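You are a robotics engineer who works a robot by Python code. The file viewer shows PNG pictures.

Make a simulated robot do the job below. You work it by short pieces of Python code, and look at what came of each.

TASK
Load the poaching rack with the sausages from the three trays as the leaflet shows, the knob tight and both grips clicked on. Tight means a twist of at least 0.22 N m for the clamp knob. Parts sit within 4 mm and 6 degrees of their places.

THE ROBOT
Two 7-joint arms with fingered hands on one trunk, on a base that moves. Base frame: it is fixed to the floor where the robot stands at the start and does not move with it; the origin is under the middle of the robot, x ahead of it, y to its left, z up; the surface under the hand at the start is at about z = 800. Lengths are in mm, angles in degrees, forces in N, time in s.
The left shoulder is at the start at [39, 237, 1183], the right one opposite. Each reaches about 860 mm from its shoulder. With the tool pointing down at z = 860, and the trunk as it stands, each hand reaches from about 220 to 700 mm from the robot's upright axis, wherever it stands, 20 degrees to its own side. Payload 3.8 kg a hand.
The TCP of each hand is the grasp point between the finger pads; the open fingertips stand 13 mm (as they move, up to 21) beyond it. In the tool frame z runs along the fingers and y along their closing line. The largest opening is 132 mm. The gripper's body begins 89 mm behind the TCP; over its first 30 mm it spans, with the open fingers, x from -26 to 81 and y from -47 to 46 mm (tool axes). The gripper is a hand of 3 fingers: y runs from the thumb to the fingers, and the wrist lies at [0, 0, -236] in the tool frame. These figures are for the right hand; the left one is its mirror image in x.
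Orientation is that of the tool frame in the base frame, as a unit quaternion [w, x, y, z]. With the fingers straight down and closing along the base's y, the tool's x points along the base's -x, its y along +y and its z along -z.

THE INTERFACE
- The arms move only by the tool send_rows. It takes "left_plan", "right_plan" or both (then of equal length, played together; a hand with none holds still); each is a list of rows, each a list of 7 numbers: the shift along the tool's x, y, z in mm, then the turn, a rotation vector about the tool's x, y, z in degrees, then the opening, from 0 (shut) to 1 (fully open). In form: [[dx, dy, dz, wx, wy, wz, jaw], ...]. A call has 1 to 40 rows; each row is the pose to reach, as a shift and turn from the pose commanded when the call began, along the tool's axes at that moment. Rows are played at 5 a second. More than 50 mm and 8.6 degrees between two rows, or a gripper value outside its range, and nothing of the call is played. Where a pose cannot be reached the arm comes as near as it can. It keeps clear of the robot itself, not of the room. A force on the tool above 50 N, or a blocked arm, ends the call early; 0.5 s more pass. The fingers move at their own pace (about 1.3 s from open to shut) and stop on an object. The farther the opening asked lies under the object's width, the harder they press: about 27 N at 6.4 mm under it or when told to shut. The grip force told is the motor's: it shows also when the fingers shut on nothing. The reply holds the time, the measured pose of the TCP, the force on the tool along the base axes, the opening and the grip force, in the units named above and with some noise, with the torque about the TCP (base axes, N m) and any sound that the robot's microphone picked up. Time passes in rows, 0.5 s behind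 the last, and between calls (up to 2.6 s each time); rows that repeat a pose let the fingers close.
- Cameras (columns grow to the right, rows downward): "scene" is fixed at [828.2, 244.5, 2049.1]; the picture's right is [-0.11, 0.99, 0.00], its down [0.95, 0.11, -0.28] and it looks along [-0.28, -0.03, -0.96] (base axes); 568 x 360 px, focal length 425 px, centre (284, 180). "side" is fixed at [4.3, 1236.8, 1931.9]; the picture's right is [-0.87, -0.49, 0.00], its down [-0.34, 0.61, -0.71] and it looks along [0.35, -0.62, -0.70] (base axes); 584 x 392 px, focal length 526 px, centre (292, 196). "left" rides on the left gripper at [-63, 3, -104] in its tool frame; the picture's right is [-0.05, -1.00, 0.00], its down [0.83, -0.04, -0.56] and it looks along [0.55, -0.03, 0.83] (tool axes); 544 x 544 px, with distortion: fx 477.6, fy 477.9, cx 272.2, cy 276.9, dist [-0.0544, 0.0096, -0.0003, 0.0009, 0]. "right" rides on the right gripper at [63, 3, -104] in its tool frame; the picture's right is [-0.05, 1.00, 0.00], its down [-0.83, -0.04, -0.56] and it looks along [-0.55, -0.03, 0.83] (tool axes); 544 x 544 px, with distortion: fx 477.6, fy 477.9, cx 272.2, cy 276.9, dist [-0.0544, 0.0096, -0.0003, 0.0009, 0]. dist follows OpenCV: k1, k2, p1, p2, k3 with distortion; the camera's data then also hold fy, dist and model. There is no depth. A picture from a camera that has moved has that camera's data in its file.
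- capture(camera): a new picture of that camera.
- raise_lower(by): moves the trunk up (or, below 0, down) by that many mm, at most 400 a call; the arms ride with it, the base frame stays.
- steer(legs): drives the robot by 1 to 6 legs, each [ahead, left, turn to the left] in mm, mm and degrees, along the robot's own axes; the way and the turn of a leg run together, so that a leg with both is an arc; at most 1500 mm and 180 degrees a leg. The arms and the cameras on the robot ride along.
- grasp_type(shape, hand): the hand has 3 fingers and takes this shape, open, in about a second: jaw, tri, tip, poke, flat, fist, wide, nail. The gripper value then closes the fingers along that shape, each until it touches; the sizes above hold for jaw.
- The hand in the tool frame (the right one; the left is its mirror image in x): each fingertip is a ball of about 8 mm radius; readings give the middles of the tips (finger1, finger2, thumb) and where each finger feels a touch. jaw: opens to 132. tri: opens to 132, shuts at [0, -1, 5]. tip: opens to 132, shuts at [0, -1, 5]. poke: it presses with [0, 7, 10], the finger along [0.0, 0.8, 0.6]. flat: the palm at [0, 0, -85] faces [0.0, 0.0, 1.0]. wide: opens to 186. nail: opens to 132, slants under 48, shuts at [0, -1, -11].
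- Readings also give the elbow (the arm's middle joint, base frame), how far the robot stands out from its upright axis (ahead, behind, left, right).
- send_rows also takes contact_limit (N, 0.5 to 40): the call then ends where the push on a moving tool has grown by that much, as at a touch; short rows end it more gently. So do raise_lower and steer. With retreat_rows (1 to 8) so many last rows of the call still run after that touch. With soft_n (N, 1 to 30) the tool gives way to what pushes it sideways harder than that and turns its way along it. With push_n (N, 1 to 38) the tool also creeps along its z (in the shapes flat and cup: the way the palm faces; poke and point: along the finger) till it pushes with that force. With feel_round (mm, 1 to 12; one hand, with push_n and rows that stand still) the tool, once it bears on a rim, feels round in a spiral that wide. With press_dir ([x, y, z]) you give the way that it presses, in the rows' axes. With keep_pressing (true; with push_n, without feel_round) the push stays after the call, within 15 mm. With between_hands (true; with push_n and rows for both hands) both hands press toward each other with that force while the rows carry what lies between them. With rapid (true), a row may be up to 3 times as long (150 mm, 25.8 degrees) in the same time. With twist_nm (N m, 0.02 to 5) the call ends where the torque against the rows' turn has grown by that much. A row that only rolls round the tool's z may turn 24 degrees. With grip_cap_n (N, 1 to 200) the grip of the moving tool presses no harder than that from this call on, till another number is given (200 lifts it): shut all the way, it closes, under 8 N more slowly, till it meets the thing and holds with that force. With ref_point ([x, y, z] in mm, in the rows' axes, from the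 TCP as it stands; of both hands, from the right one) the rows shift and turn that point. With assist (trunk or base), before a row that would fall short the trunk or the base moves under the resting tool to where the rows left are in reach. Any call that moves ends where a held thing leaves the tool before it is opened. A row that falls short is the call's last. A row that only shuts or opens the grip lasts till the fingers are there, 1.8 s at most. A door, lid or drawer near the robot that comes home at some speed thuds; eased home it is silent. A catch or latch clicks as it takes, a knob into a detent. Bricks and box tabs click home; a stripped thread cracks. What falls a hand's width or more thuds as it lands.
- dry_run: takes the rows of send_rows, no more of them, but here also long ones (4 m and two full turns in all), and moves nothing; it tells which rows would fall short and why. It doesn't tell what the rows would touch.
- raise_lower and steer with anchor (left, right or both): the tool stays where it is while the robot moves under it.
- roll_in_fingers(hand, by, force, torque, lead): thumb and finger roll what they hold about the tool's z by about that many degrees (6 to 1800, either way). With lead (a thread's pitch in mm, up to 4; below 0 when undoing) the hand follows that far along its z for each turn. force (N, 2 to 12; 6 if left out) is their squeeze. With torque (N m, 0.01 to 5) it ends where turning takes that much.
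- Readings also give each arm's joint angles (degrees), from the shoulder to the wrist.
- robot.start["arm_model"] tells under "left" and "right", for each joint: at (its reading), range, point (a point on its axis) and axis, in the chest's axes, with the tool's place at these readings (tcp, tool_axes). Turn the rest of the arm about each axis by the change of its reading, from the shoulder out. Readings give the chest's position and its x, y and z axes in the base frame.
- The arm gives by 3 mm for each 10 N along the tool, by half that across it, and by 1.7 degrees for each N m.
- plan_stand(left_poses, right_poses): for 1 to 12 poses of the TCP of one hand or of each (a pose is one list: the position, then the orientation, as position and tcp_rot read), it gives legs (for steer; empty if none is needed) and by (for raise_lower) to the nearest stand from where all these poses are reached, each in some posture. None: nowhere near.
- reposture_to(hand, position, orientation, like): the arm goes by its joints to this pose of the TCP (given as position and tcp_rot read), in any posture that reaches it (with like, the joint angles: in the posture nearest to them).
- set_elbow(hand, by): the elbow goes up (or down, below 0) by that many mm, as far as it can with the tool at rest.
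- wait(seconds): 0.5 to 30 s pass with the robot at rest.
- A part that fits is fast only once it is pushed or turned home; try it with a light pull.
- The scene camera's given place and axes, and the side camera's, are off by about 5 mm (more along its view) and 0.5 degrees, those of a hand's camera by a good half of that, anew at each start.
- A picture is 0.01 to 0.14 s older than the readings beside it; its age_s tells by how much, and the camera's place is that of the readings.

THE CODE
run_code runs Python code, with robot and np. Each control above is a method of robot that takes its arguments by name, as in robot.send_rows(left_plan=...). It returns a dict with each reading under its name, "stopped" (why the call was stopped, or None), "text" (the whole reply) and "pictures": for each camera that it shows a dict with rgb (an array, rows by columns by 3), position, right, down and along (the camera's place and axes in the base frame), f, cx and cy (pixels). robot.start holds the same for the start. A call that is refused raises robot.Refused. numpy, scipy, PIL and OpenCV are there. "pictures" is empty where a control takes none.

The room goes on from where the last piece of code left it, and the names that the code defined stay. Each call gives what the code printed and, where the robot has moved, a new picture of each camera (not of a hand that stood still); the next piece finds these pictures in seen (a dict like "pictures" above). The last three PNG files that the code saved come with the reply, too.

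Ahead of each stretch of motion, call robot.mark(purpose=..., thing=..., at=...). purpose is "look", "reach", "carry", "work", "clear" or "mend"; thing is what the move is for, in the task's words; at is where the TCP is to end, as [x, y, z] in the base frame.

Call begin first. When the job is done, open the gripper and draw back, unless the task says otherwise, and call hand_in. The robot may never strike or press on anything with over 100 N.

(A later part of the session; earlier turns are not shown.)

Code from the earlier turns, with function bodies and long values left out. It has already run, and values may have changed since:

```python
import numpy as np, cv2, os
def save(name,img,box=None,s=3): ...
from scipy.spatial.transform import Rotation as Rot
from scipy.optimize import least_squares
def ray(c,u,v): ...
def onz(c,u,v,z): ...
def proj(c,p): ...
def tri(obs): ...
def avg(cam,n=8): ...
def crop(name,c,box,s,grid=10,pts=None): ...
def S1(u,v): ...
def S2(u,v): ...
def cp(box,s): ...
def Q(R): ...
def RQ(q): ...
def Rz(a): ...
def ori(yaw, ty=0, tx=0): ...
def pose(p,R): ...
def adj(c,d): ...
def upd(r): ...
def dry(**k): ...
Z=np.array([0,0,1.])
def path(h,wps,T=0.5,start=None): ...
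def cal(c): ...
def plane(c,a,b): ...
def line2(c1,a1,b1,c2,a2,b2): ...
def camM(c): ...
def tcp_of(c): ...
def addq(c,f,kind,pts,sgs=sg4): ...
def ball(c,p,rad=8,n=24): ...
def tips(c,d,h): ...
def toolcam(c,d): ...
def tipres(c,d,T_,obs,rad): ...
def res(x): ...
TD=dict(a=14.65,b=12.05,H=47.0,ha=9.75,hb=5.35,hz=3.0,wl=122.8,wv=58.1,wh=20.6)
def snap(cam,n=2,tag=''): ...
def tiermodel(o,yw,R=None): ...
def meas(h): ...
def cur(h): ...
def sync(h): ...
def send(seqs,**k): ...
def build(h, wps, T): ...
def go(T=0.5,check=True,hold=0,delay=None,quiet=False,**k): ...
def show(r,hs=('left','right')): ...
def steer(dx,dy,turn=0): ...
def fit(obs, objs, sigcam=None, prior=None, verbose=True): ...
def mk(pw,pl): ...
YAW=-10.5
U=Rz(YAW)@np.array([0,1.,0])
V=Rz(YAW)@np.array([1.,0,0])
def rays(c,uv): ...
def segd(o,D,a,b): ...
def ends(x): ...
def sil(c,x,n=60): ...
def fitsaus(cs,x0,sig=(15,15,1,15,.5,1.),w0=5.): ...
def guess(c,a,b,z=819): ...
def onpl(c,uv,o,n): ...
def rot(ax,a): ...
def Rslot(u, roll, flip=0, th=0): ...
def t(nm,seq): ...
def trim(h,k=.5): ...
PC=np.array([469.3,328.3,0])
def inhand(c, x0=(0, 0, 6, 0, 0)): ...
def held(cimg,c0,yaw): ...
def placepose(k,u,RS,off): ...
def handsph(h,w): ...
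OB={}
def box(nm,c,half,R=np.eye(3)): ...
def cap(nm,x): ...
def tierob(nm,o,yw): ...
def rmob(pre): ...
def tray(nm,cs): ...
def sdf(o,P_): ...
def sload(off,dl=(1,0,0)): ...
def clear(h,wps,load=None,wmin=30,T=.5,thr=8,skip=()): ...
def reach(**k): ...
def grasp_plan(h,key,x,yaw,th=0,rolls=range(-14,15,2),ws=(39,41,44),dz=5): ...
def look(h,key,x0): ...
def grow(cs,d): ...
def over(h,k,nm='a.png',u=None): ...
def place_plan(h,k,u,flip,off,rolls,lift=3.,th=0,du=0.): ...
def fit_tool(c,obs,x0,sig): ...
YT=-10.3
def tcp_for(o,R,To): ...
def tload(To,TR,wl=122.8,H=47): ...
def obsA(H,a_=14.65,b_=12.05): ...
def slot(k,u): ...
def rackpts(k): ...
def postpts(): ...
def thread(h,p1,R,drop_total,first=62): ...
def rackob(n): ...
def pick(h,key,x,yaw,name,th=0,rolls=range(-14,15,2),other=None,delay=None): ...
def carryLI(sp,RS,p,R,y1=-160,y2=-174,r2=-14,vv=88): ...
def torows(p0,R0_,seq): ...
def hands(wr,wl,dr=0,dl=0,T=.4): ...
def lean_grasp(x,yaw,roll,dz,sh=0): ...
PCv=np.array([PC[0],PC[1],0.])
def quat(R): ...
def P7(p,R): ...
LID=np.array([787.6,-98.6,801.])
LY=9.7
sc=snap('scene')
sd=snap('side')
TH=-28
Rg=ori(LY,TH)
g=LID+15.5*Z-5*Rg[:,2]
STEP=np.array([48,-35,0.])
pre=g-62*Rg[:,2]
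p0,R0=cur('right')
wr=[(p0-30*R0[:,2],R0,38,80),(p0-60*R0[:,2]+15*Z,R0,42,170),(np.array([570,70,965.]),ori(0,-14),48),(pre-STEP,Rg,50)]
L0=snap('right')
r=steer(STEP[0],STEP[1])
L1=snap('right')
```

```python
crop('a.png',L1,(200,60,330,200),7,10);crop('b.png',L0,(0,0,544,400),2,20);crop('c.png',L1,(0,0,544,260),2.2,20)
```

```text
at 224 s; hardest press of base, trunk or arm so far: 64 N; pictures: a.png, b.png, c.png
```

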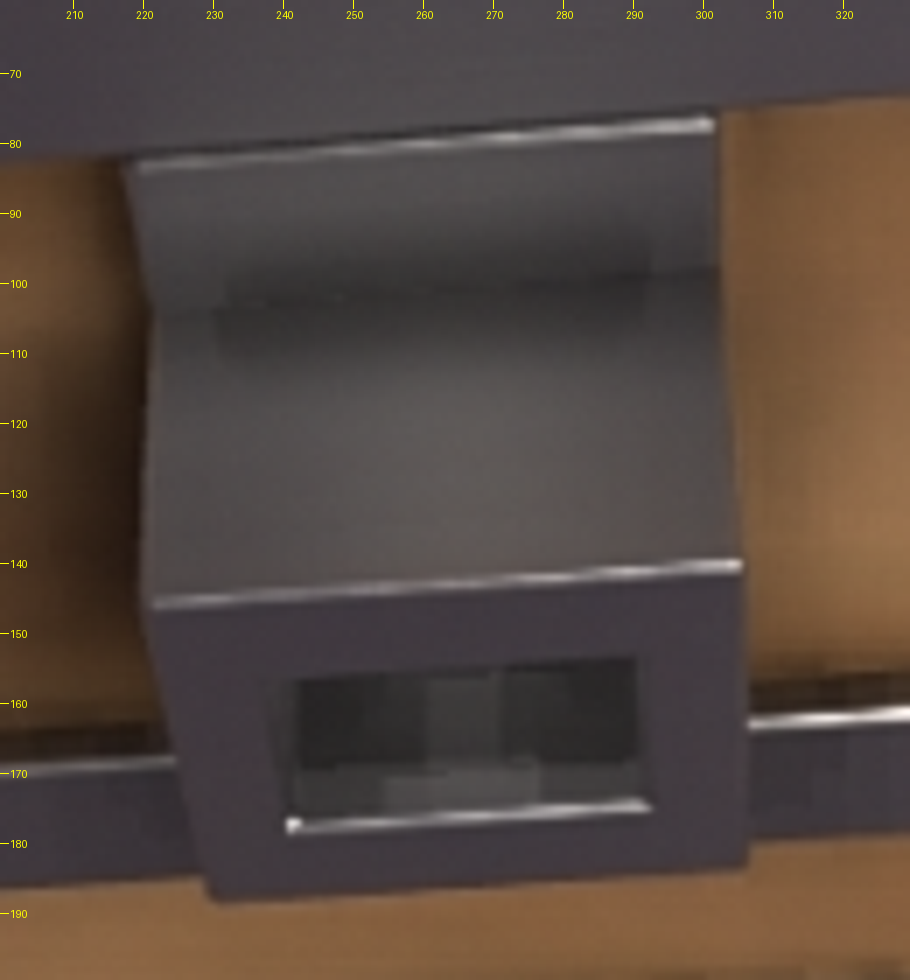

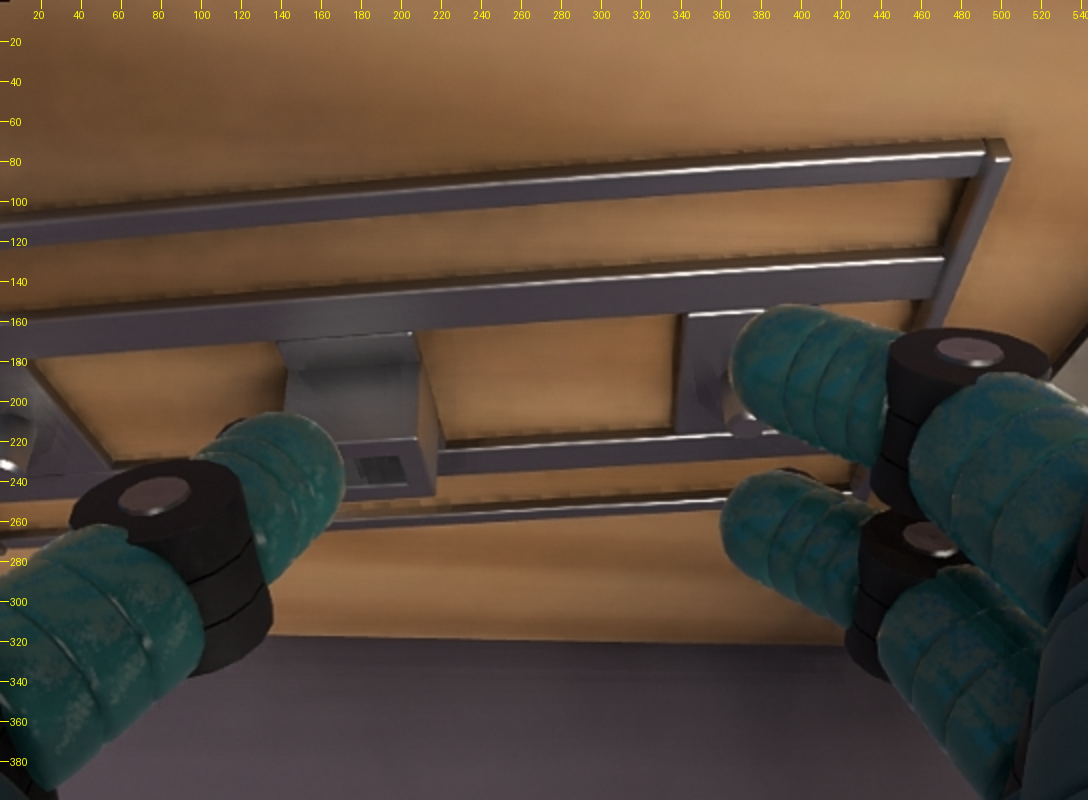

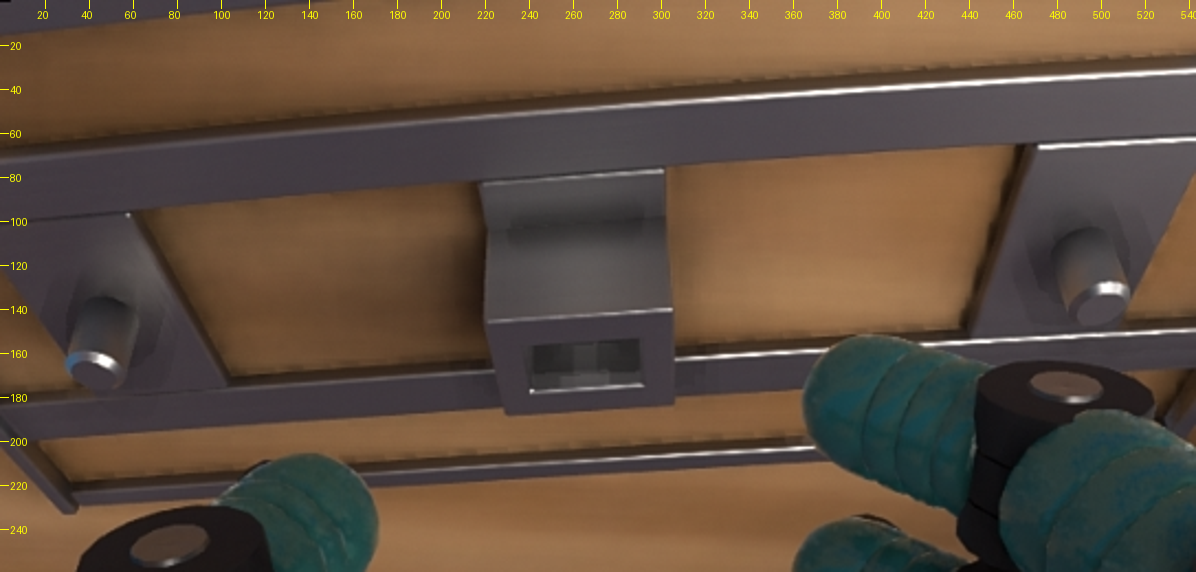

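```python
c1=cal(L1);c0=cal(L0)
def lidfeat(x):
    X,Y,yw,H,t_,ph,pu,a,b,ha,hb,z0=x
    o=np.array([X,Y,z0]);R=Rz(yw);f=lambda v,u,h:o+R@np.array([v,u,h])
    return [(c1,f(-b,-a,H),(219.5,145.8)),(c1,f(-b,a,H),(305.7,140.2)),(c1,f(b,-a,H),(229.3,188.7)),(c1,f(b,a,H),(306.5,183.7)),
     (c1,f(-b,-a,t_),(221.3,103.8)),(c1,f(-b,a,t_),(302.3,97.7)),(c1,f(-hb,-ha,H),(237.8,156.7)),(c1,f(-hb,ha,H),(290.7,153.2)),(c1,f(hb,-ha,H),(240.3,177.8)),(c1,f(hb,ha,H),(292.5,174.8)),
     (c1,f(0,-pu,ph),(43.3,169)),(c1,f(0,pu,ph),(498.5,139)),(c0,f(-b,a,H),(208,218.8)),(c0,f(b,a,H),(217.5,247)),(c0,f(0,pu,ph),(372,213)),(c0,f(-b,a,t_),(208.5,181))]
x0=np.array([787.6,-98.6,9.7,24,4,19,85,14.65,12.05,9.75,5.35,801]);sg=np.array([20,20,10,5,2,5,5,.15,.15,1,1,.7])
s=least_squares(lambda x:np.r_[np.concatenate([(proj(c,p)[0]-uv)/.6 for c,p,uv in lidfeat(x)]),(x-x0)/sg],x0,loss='soft_l1');print(s.x.round(2));print(s.fun.round(1));XL=s.x
for uv in[(57.5,96.5),(104,174),(470,66.5),(441,152),(218,83),(301.5,77.3)]:
    p=onz(c1,uv,801+XL[4]);print(uv,(Rz(XL[2]).T@(p-[XL[0],XL[1],801])).round(1))
for uv in[(504,78),(470,128),(470,150)]:
    p=onz(c0,uv,801+XL[4]);print(uv,(Rz(XL[2]).T@(p-[XL[0],XL[1],801])).round(1))
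```

```text
[784.69 -98.48  10.79  25.63   5.49  19.46  83.94  14.54  11.65   9.45   5.65 801.19]
[-0.3 -0.4 -0.4 -0.9  0.3  0.3 -0.7  0.5 -0.2 -0.1 -0.1  0.1 -1.9  0.   0.3 -0.2  0.8 -0.1 -0.8 -0.6  0.   0.1 -0.6 -0.8  0.7  0.6  0.8  2.7  0.9  0.9  3.2
 -0.  -0.1  0.   0.1  0.3  0.7  0.1 -0.2 -0.7 -2.7 -0.3  0.3  0.3]
Traceback (most recent call last):
  File "code103", line 11, in <module>
    p=onz(c1,uv,801+XL[4]);print(uv,(Rz(XL[2]).T@(p-[XL[0],XL[1],801])).round(1))
TypeError: onz() missing 1 required positional argument: 'z'
at 224 s; hardest press of base, trunk or arm so far: 64 N; pictures: none, as the robot has not moved
```

```python
for uv in[(57.5,96.5),(104,174),(470,66.5),(441,152),(218,83),(301.5,77.3),(260,48)]:
    p=onz(c1,*uv,801+XL[4]);print(uv,(Rz(XL[2]).T@(p-[XL[0],XL[1],801])).round(1))
for uv in[(504,78),(470,128),(470,150)]:
    p=onz(c0,*uv,801+XL[4]);print(uv,(Rz(XL[2]).T@(p-[XL[0],XL[1],801])).round(1))
```

```text
(57.5, 96.5) [-20.7 -71.4   5.5]
(104, 174) [ 21.2 -70.5   5.5]
(470, 66.5) [-20.3  71.3   5.5]
(441, 152) [21.4 71.2  5.5]
(218, 83) [-20.6 -14.2   5.5]
(301.5, 77.3) [-20.3  14.4   5.5]
(260, 48) [-32.8   1.4   5.5]
(504, 78) [-56.4 124.8   5.5]
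(470, 128) [-33.3 119.6   5.5]
(470, 150) [-20.9 123.1   5.5]
at 224 s; hardest press of base, trunk or arm so far: 64 N; pictures: none, as the robot has not moved
```

```python
trim('right',.85);trim('left',.85)
LID=np.array([XL[0],XL[1],801.2]);LY=XL[2];TH=-33
Rg=ori(LY,TH);g=LID+17.0*Z-5*Rg[:,2]
r=go(right=[(g-25*Rg[:,2],Rg,50,80),(g,Rg,50,25)],T=.3,contact_limit=4)
L2=snap('right');c2=cal(L2)
def lidpts(o,R):
    H,t_,ph,pu,a,b,ha,hb=XL[3:11]
    return np.array([o+R@np.array(l) for l in [(sv*b,su*a,H) for sv in(-1,1) for su in(-1,1)]+[(sv*hb,su*ha,H) for sv in(-1,1) for su in(-1,1)]+[(-b,-a,t_),(-b,a,t_),(-20.5,-a,t_),(-20.5,a,t_),(0,pu,ph),(0,-pu,ph)]])
crop('a.png',L2,(120,20,420,320),3.5,10,proj(c2,lidpts(LID,Rz(LY))))
```

```text
rows 9
t 227.4 stopped: None
right [782.1, -100.1, 820.9] F [-0.3, -0.3, -0.2] M [-0.02, 0.02, -0.01] w 49.2 g 0.1 q [79.0, 54.0, -88.0, 48.0, 104.0, -34.0, -93.0] elb [380.0, -138.0, 1132.0]
  err right [ 0.1 -1.1 -1.5]
at 227 s; hardest press of base, trunk or arm so far: 64 N; pictures: scene, right, side, a.png
```

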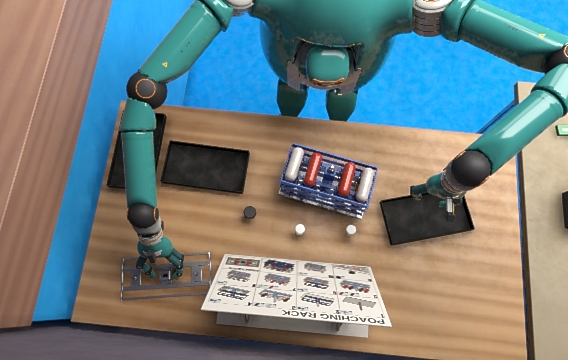

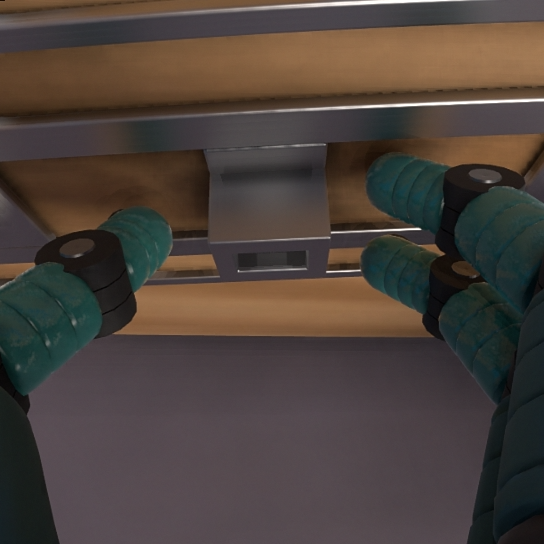

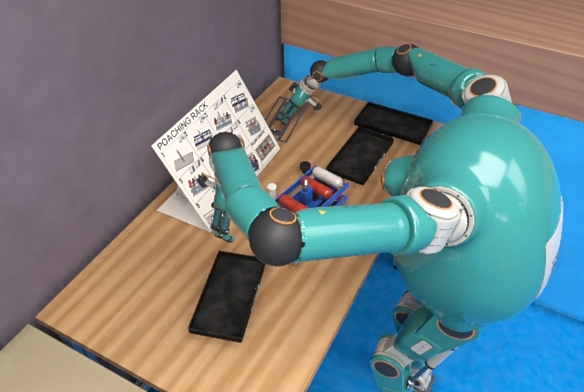

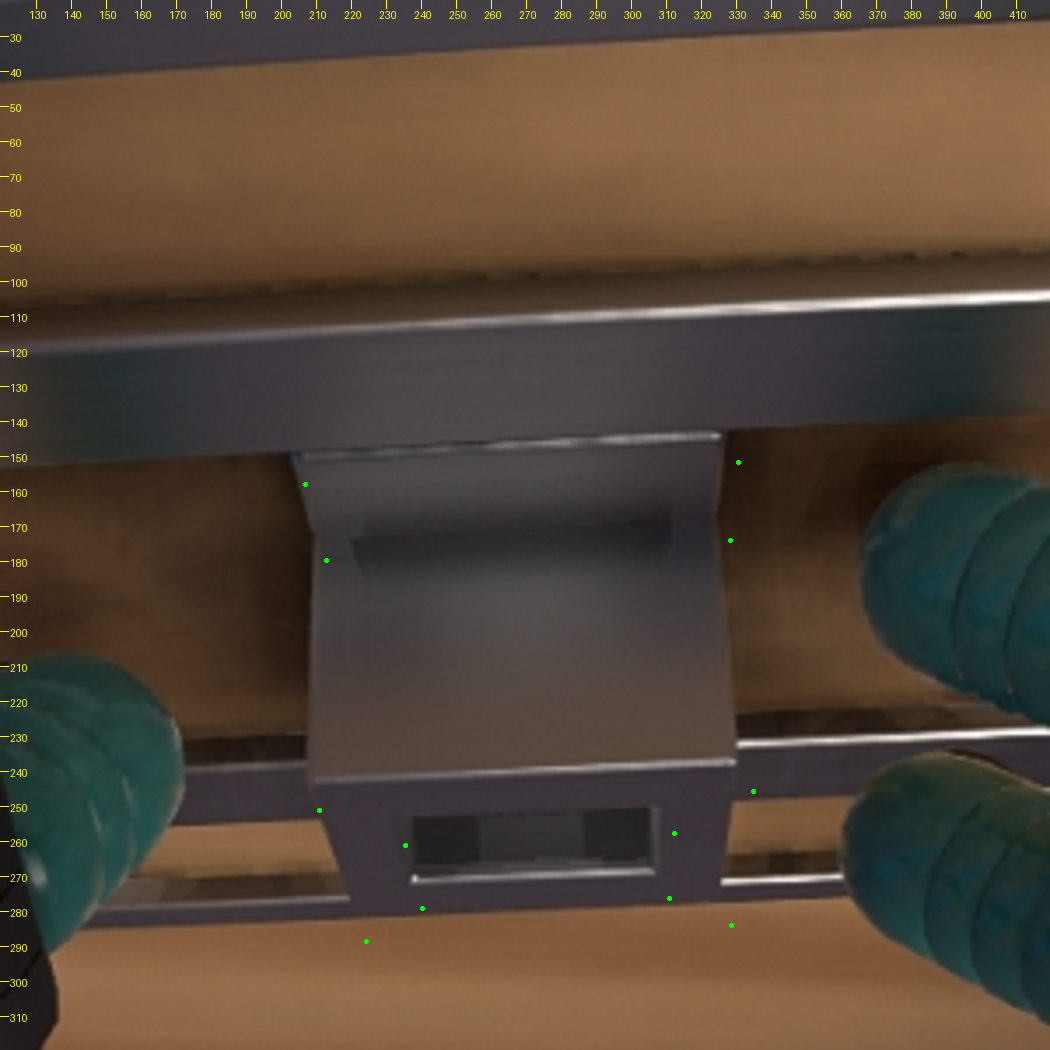

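```python
H,t_,ph,pu,a,b,ha,hb=XL[3:11]
obs=[((-b,-a,H),(207.3,242.5)),((-b,a,H),(330,237)),((b,-a,H),(220.3,281.3)),((b,a,H),(325.3,277.5)),((-b,-a,t_),(209.7,172)),((-b,a,t_),(324.5,167)),((-20.5,-a,t_),(203.5,150)),((-20.5,a,t_),(326.3,144)),((-hb,-ha,H),(232.5,253)),((-hb,ha,H),(308,249.7)),((hb,-ha,H),(237,270.8)),((hb,ha,H),(306.7,268.5))]
To,TR=fit_tool(L2,obs,np.r_[LID,0,0,LY],np.array([4,4,2,.5,.5,2]))
print(To.round(1));
for tip in([12,0,5.5],[-12,0,5.5],[0,0,4.3]): print((TR.T@(np.array(tip)-To)).round(1))
print(tcp_of(L2)[0],meas('right')[0])
```

```text
[784.83 -99.28 798.99   0.17  -0.2   10.77] [-0.2 -0.1  0.7  0.4  1.6 -0.4 -1.2 -1.2  0.   0.5 -0.3 -0.4  0.4 -0.   0.2 -0.1 -1.7 -0.3  0.  -0.1 -0.5  1.6  0.5  0.4  0.  -0.2 -1.1  0.3 -0.4 -0. ]
[ 8.7  0.6 19.7]
[-10.5  -0.6  10.2]
[ 9.7 -0.5 23.1]
[-1.  -0.5 17.7]
[ 781.56478537 -100.51141073  820.27361204] [ 781.83239268 -100.30570536  820.58680602]
at 227 s; hardest press of base, trunk or arm so far: 64 N; pictures: none, as the robot has not moved
```

```python
p0,R0=cur('right')
r=go(right=[(p0+np.array([.4,.3,0]),R0,50,25),('grip',0,2)],T=.1,grip_cap_n=27)
assert not r['stopped'] and 22<r['right_width']<32
robot.mark(purpose='carry',thing='steel lid',at=[PC[0],PC[1],974.])
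r=go(right=[(p0+np.array([-3,-2,35.]),R0,0,70)],T=.3,hold=2)
L3=snap('right');c3=cal(L3);p,Rt=tcp_of(L3)
crop('a.png',L3,(120,20,420,320),3.5,10,proj(c3,lidpts(p+Rt@To,Rt@TR)))
```

```text
rows 3
t 229.3 stopped: None
right [783.4, -97.9, 820.7] F [1.3, 0.5, -0.1] M [0.04, 0.02, 0.02] w 25.0 g 27.6 q [79.0, 54.0, -88.0, 48.0, 104.0, -34.0, -94.0] elb [381.0, -137.0, 1129.0]
   left_mean force : [0.2, 0.03, 0.0]
   right_mean force : [0.7, 0.61, 0.22]
   right_touch : [[10.9, 13.9, 6.5], [-10.4, 14.6, 4.7], [0.1, -16.1, 4.4]]
  err right [ 1.   0.8 -1.7]
rows 7
t 230.8 stopped: None
right [780.6, -102.4, 857.3] F [0.0, -0.3, -3.0] M [0.0, 0.03, 0.0] w 25.0 g 26.9 q [83.0, 58.0, -91.0, 54.0, 104.0, -36.0, -91.0] elb [376.0, -150.0, 1158.0]
   left_mean force : [-0.21, 0.18, 0.01]
   right_mean force : [0.15, -0.32, -3.42]
   right_touch : [[10.7, 12.8, 6.3], [-11.2, 14.2, 5.2], [-0.3, -15.7, 4.4]]
  err right [ 1.6 -1.4 -0.1]
at 231 s; hardest press of base, trunk or arm so far: 64 N; pictures: scene, right, side, a.png
```

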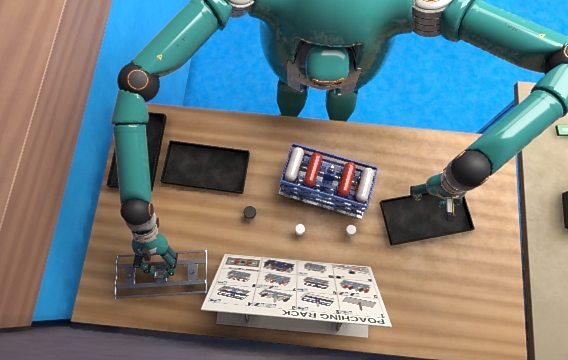

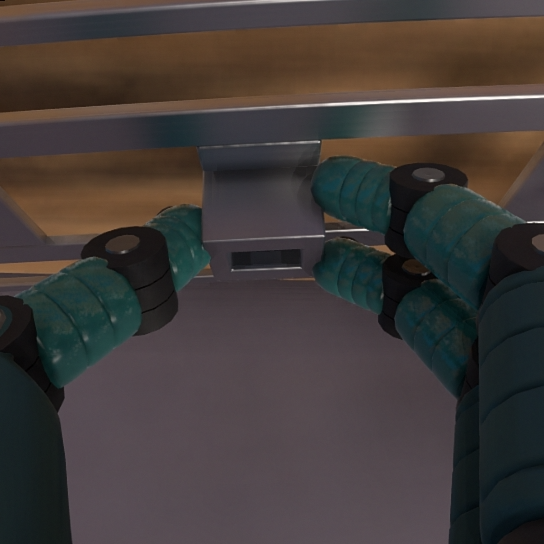

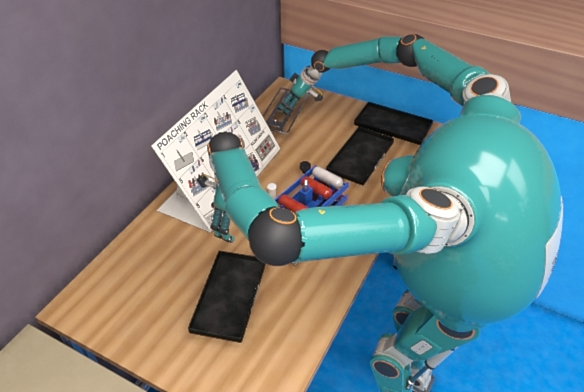

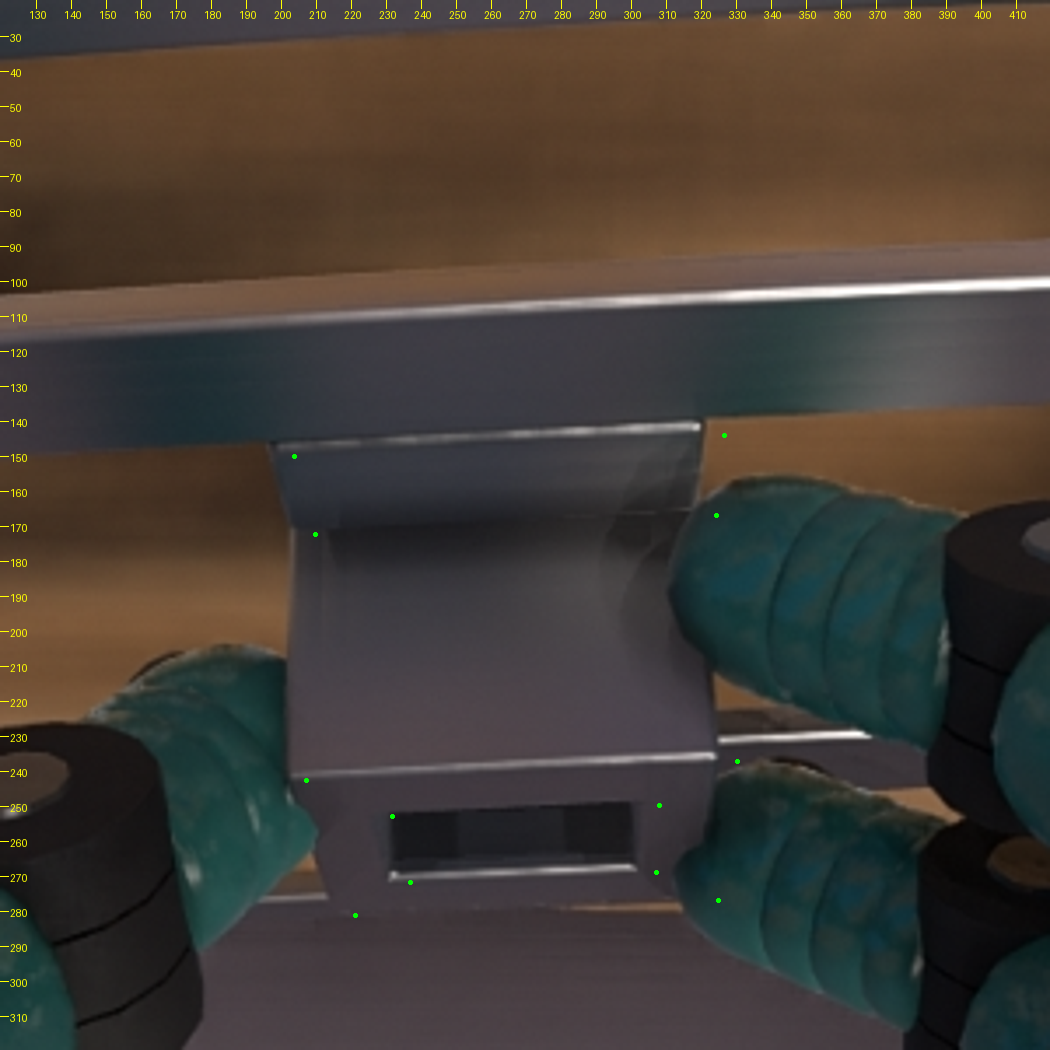

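```python
obs=[((-b,-a,H),(201.3,241.2)),((-b,a,H),(324.5,235.5)),((b,-a,H),(214.5,280)),((-b,-a,t_),(203,170.5)),((-b,a,t_),(318,165)),((-20.5,-a,t_),(197,147)),((-20.5,a,t_),(320.3,141.3)),((-hb,ha,H),(302,248.3)),((hb,-ha,H),(230.7,269.7)),((hb,ha,H),(301,267.3))]
p,Rt=tcp_of(L3)
To,TR=fit_tool(L3,obs,np.r_[p+Rt@To,0,0,LY],np.array([2,2,2,.7,.7,1]))
print(To.round(1),Rot.from_matrix(Rg@TR).as_euler('xyz',degrees=True).round(2))
Rp=Rz(YT)@TR.T;p1=tcp_for(PCv+1004*Z,Rp,To);print(p1,Rp[:,2])
LL=np.array([(v,u,3,3) for v in(-56,-27,27,56) for u in np.linspace(-123,123,13)]+[(0,-123,3,3),(0,123,3,3),(0,84,15,5),(0,-84,15,5)],float);LL=np.c_[To+LL[:,:3]@TR.T,LL[:,3]]
p0,R0=cur('right')
wr=[(np.array([700,-105,915.]),ori(5,TH),0,170),(np.array([570,20,1015.]),ori(-5,TH),0),(p1+np.array([15,-70,22]),Rp,0),(p1+10*Z,Rp,0,130),(p1,Rp,0,60)]
m=clear('right',wr,LL,T=.5,thr=60,skip=('table',));reach(right=wr);hands(wr,[(*cur('left'),45)])
```

```text
[ 782.16 -104.    836.13   -0.41    0.     10.21] [-1.2 -0.5  0.1 -0.2  0.4 -0.3  0.  -0.4  0.5 -0.3 -0.1  1.5  0.2  1.   0.2 -0.6 -0.5  1.1  0.  -0.2 -0.2 -0.9 -0.1 -0.6  0.  -0.6]
[ 9.4 -1.2 19.4] [-0.35 -0.21  9.95]
[ 466.9023133   329.73915944 1025.43905011] [ 0.53506862 -0.0839036  -0.84063176]
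clear 20 rows [(19.5, 'hand', 'post', 20), (23.5, 'load', 'leaflet', 5), (23.8, 'load', 'post', 20), (54.7, 'load', 'T2 hub', 20), (55.8, 'hand', 'T2 hub', 20)]
every row is in reach
hands apart 138
at 231 s; hardest press of base, trunk or arm so far: 64 N; pictures: scene, side
```

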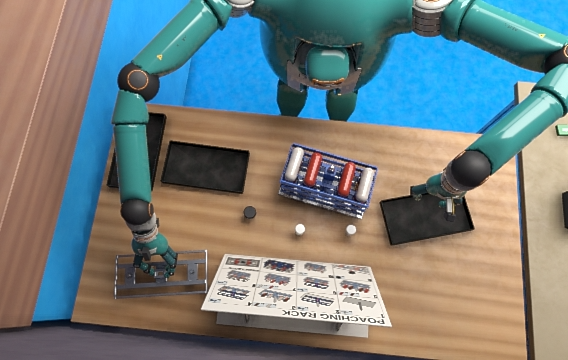

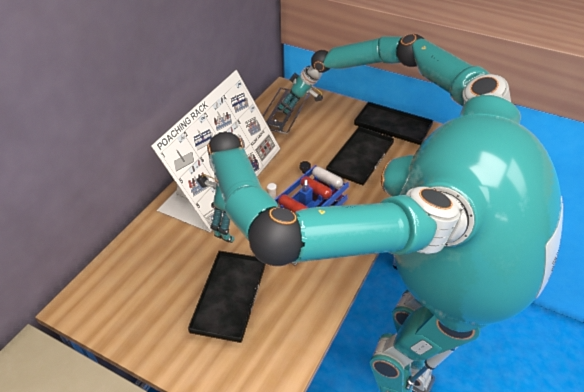

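```python
r=go(right=wr,T=.5,hold=1)
L4=snap('right');c4=cal(L4);p,Rt=tcp_of(L4)
pts=np.r_[proj(c4,lidpts(p+Rt@To,Rt@TR)),proj(c4,postpts()),proj(c4,rackpts(2))]
crop('a.png',L4,(100,0,440,300),3.2,10,pts);print(p+Rt@To)
```

```text
rows 21
t 235.1 stopped: None
right [468.0, 329.6, 1023.5] F [-0.5, 0.2, -3.8] M [0.01, 0.03, 0.03] w 25.0 g 27.0 q [122.0, 26.0, -87.0, 115.0, 78.0, -89.0, 35.0] elb [413.0, 73.0, 1312.0]
   right_touch : [[10.0, 14.6, 5.8], [-11.3, 13.7, 4.9], [-0.4, -15.8, 4.0]]
  err right [ 1.1 -0.1 -1.9]
[ 469.65958303  326.95704747 1002.01807745]
at 235 s; hardest press of base, trunk or arm so far: 64 N; pictures: scene, right, side, a.png
```

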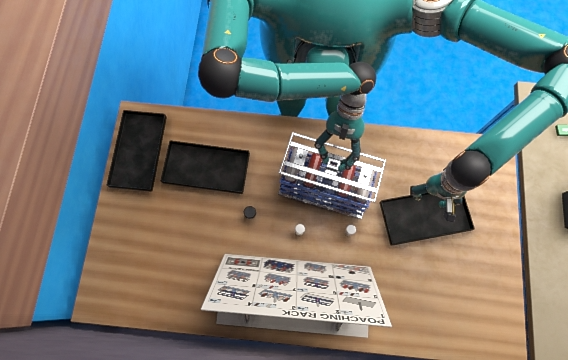

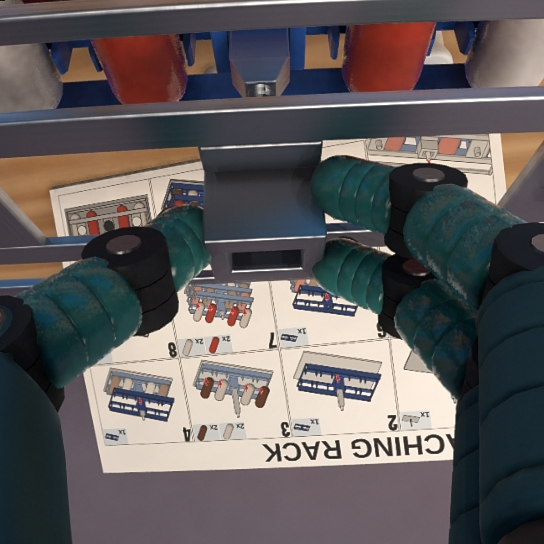

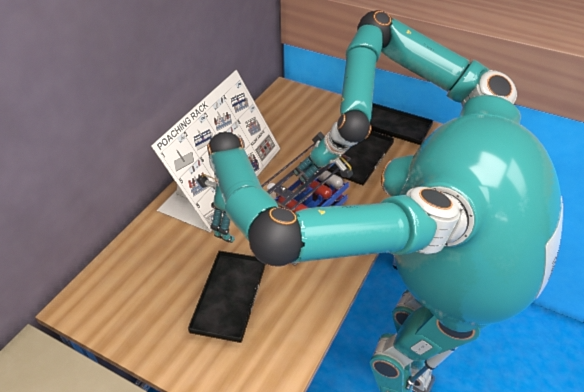

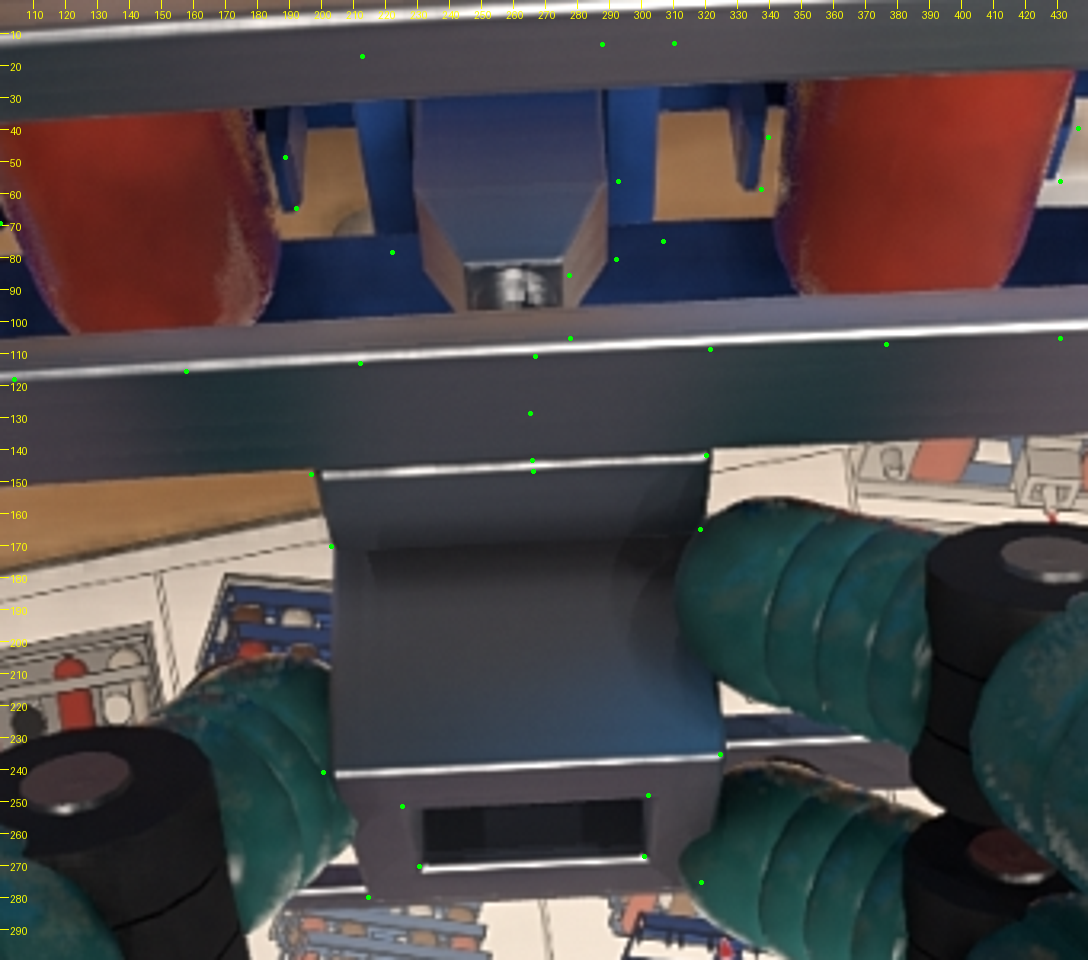

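```python
p0,R0=cur('right')
r=go(right=[(p0-44*Z,R0,0,25),(p0-56*Z,R0,0,12)],T=.2,contact_limit=6)
L5=snap('right');c5=cal(L5);p,Rt=tcp_of(L5)
pts=np.r_[proj(c5,lidpts(p+Rt@To,Rt@TR)),proj(c5,postpts()),proj(c5,rackpts(2))]
crop('a.png',L5,(100,0,440,360),3,10,pts);print(p+Rt@To)
```

```text
rows 15
t 236.7 stopped: stopped in row 5 (right hand): the force on the tool changed by as much as was asked; the commanded pose now lies on the row's line, as far along as the tool got
right [468.6, 329.0, 1010.6] F [0.1, -0.2, -1.5] M [0.02, 0.03, 0.01] w 25.0 g 27.1 q [120.0, 26.0, -88.0, 115.0, 76.0, -88.0, 36.0] elb [417.0, 76.0, 1303.0]
   right_touch : [[10.0, 15.3, 5.2], [-10.9, 13.9, 5.1], [0.2, -14.6, 4.4]]
   stopped in row 5 (right hand) : the force on the tool changed by as much as was asked; the commanded pose now lies on the row's line, as far along as the tool got
  err right [0. 0. 0.]
[470.09255561 328.67611076 989.43649062]
at 237 s; hardest press of base, trunk or arm so far: 64 N; pictures: scene, right, side, a.png
```

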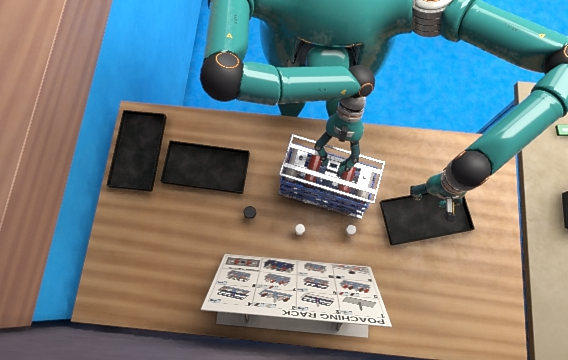

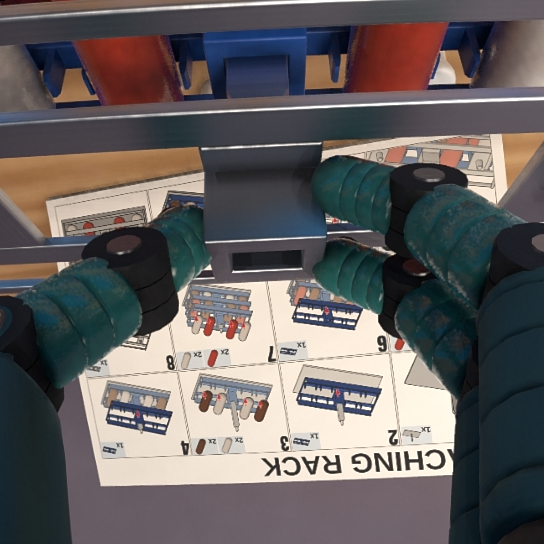

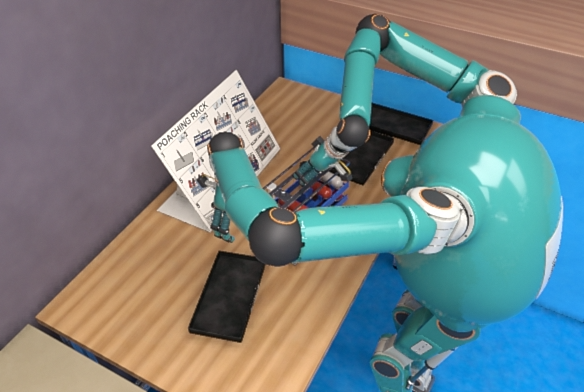

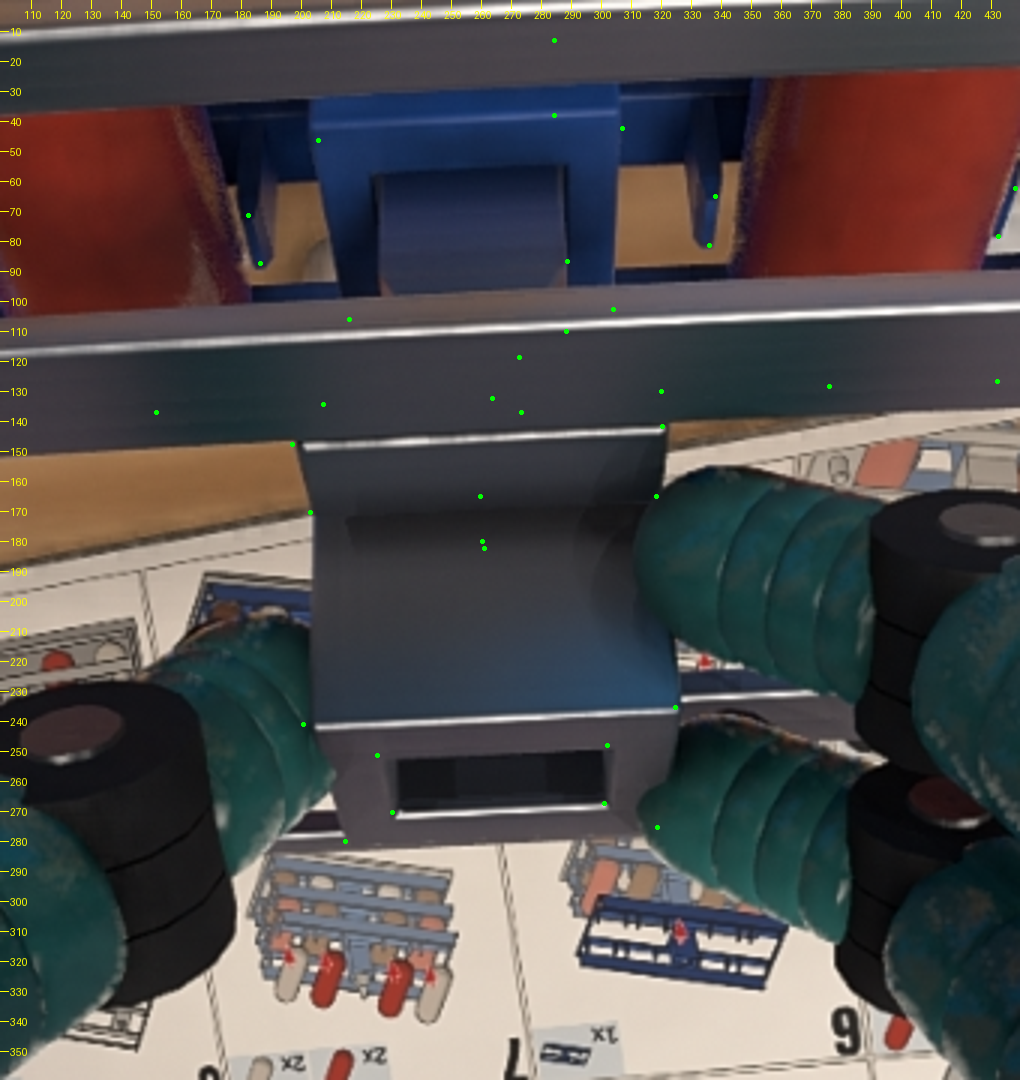

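```python
p0,R0=cur('right');q0=p0-2.5*V-.8*U
r=go(right=[(q0+.7*Z,R0,0,12),(q0-30*Z,R0,0,25),(q0-44*Z,R0,0,12)],T=.15,contact_limit=7)
L6=snap('right');c6=cal(L6);p,Rt=tcp_of(L6)
pts=np.r_[proj(c6,lidpts(p+Rt@To,Rt@TR)),proj(c6,postpts()),proj(c6,rackpts(2))]
crop('a.png',L6,(100,0,440,360),3,10,pts);print(p+Rt@To)
```

```text
rows 15
t 238.1 stopped: stopped in row 5 (right hand): the force on the tool changed by as much as was asked; the commanded pose now lies on the row's line, as far along as the tool got
right [465.0, 330.9, 1011.2] F [-0.6, 0.3, -3.4] M [0.02, 0.01, 0.06] w 25.0 g 26.7 q [120.0, 25.0, -87.0, 116.0, 76.0, -89.0, 36.0] elb [418.0, 76.0, 1304.0]
   right_touch : [[10.2, 15.3, 6.5], [-11.0, 13.6, 5.1], [0.5, -15.1, 3.1]]
   stopped in row 5 (right hand) : the force on the tool changed by as much as was asked; the commanded pose now lies on the row's line, as far along as the tool got
  err right [0. 0. 0.]
[467.23313995 329.09742159 990.33701783]
at 238 s; hardest press of base, trunk or arm so far: 64 N; pictures: scene, right, side, a.png
```

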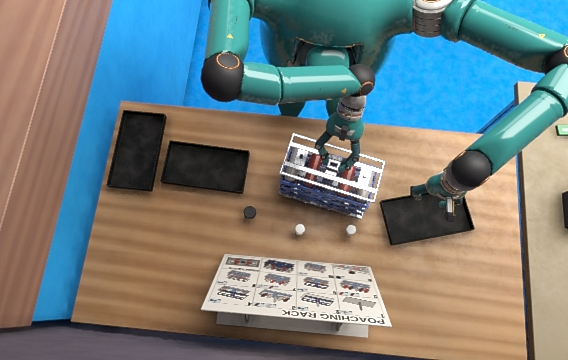

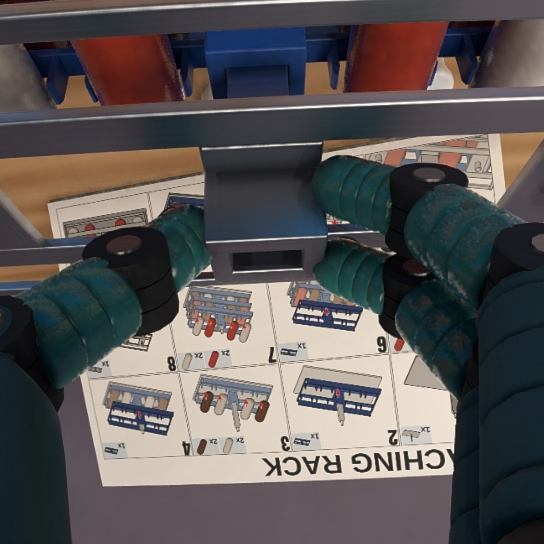

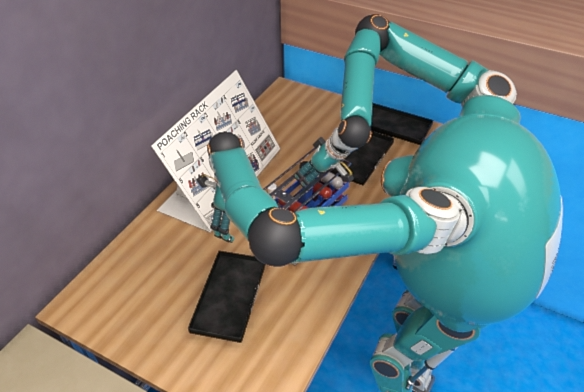

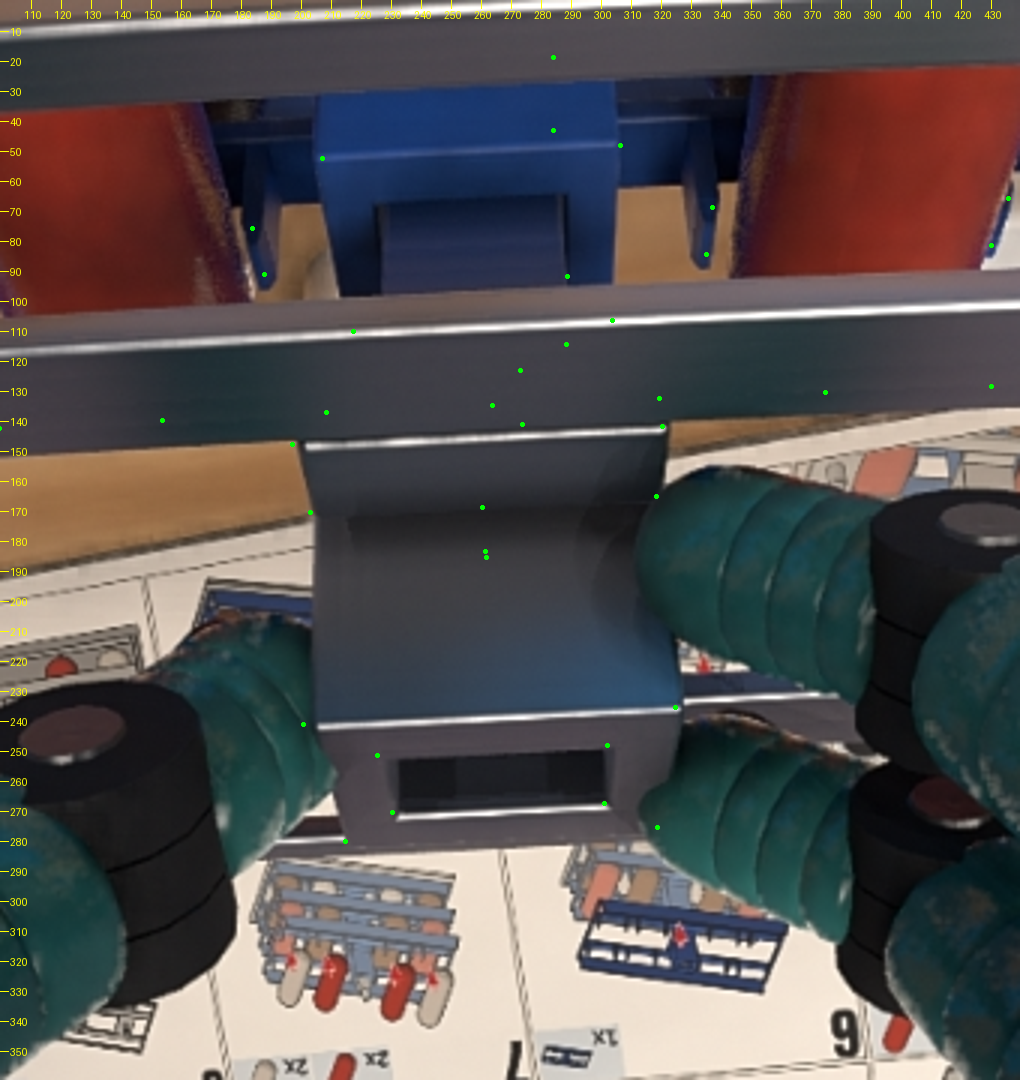

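```python
def prof(c,x0,x1,y0,y1):
    A=c['rgb'][y0:y1,x0:x1].astype(float).mean((1,2));i=A.argmax();w=np.clip(A[max(i-3,0):i+4]-A[max(i-3,0):i+4].min(),0,None)**2;return round(float(y0+(np.arange(max(i-3,0),i+4)[:len(w)]*w).sum()/w.sum()),2)
for nm,c in(('L3',L3),('L4',L4),('L5',L5),('L6',L6)):
    print(nm,'near outer',prof(c,100,130,2,20),'near strip',prof(c,100,130,108,124),prof(c,400,430,94,110),'plate',prof(c,240,280,138,152),'hubtop',prof(c,240,280,232,246),'hole far',prof(c,250,285,262,276),'far strip',prof(c,335,350,226,238),'far outer',prof(c,192,204,270,286),'L',prof(c,2,12,268,296))
im=np.concatenate([c['rgb'][200:310,130:400] for c in(L4,L5,L6)],0);from PIL import Image
Image.fromarray(im).resize((1080,1320),Image.BICUBIC).save('a.png')
```

```text
L3 near outer 9.65 near strip 108.54 100.39 plate 143.83 hubtop 237.85 hole far 268.72 far strip 230.17 far outer 276.01 L 270.08
L4 near outer 10.5 near strip 116.23 101.86 plate 145.31 hubtop 239.01 hole far 269.73 far strip 231.68 far outer 278.12 L 286.52
L5 near outer 10.75 near strip 116.51 102.44 plate 145.69 hubtop 239.47 hole far 270.11 far strip 231.84 far outer 278.26 L 286.61
L6 near outer 9.56 near strip 116.19 101.96 plate 145.65 hubtop 239.24 hole far 270.4 far strip 232.59 far outer 279.9 L 288.5
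at 238 s; hardest press of base, trunk or arm so far: 64 N; pictures: a.png
```

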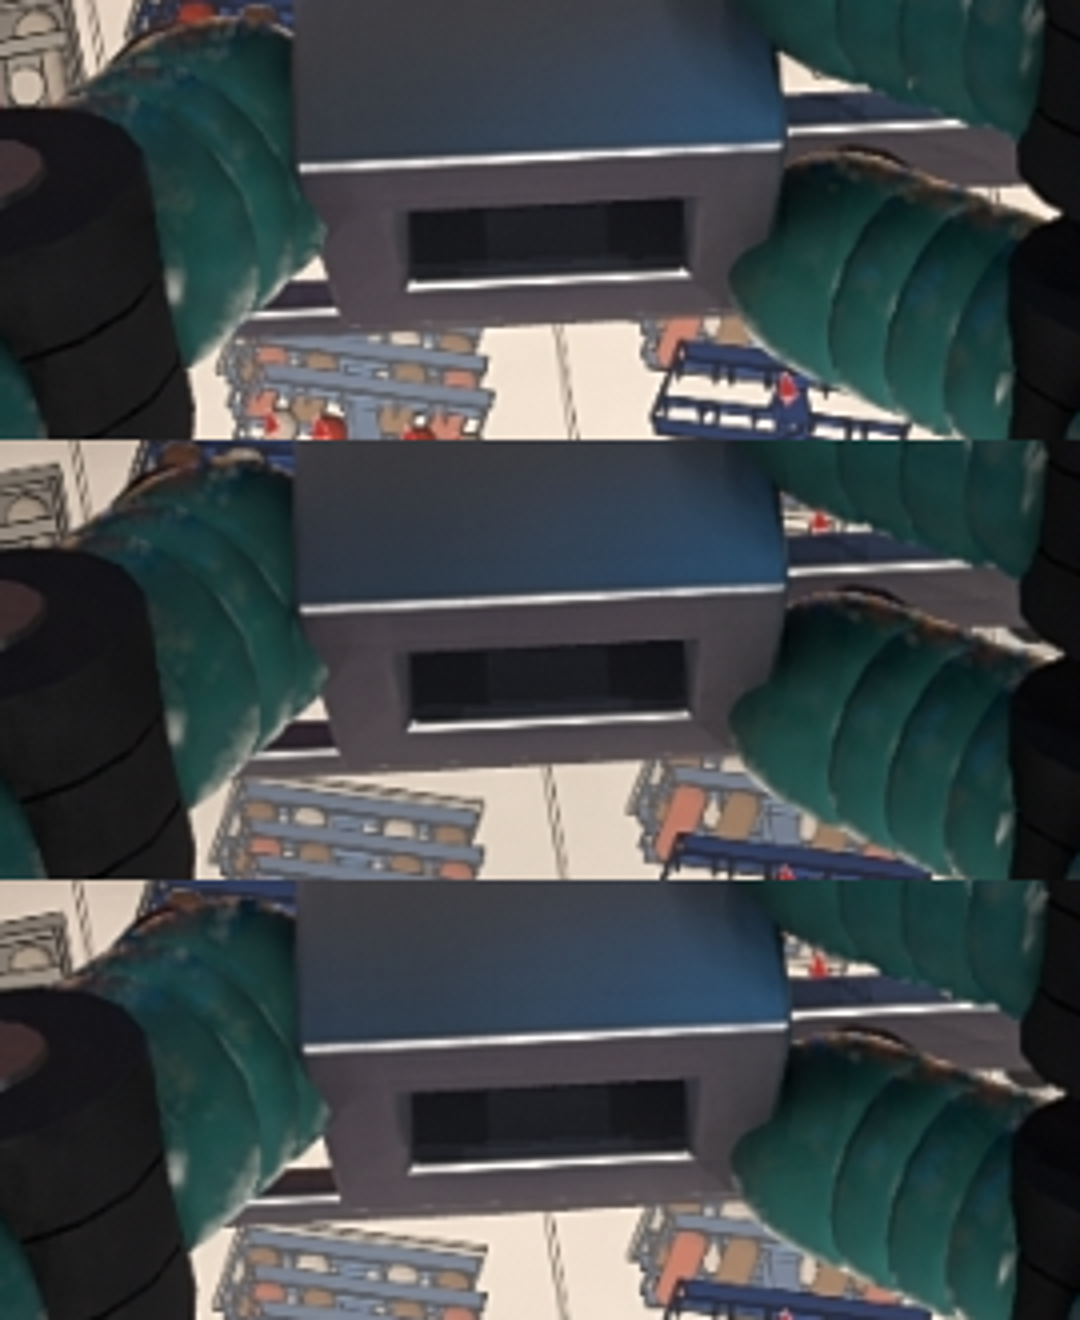

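```python
p0,R0=cur('right');q0=p0+1.7*V
r=go(right=[(q0+.5*Z,R0,0,10),(q0-4*Z,R0,0,12),(q0-31*Z,R0,0,25),(q0-45*Z,R0,0,12)],T=.15,contact_limit=7)
L7=snap('right');c7=cal(L7);p,Rt=tcp_of(L7)
pts=np.r_[proj(c7,lidpts(p+Rt@To,Rt@TR)),proj(c7,postpts()),proj(c7,rackpts(2))]
crop('a.png',L7,(100,0,440,360),3,10,pts);print(p+Rt@To)
```

```text
rows 15
t 239.5 stopped: stopped in row 4 (right hand): the force on the tool changed by as much as was asked; the commanded pose now lies on the row's line, as far along as the tool got
right [467.4, 329.5, 1012.2] F [-0.3, 0.6, -2.1] M [0.02, 0.0, 0.03] w 25.4 g 27.1 q [120.0, 26.0, -87.0, 116.0, 76.0, -89.0, 36.0] elb [420.0, 73.0, 1307.0]
   right_touch : [[9.9, 15.4, 5.9], [-11.3, 13.9, 5.0], [0.0, -15.1, 3.9]]
   stopped in row 4 (right hand) : the force on the tool changed by as much as was asked; the commanded pose now lies on the row's line, as far along as the tool got
  err right [0. 0. 0.]
[470.18633429 327.70994442 989.25928503]
at 240 s; hardest press of base, trunk or arm so far: 64 N; pictures: scene, side, a.png
```

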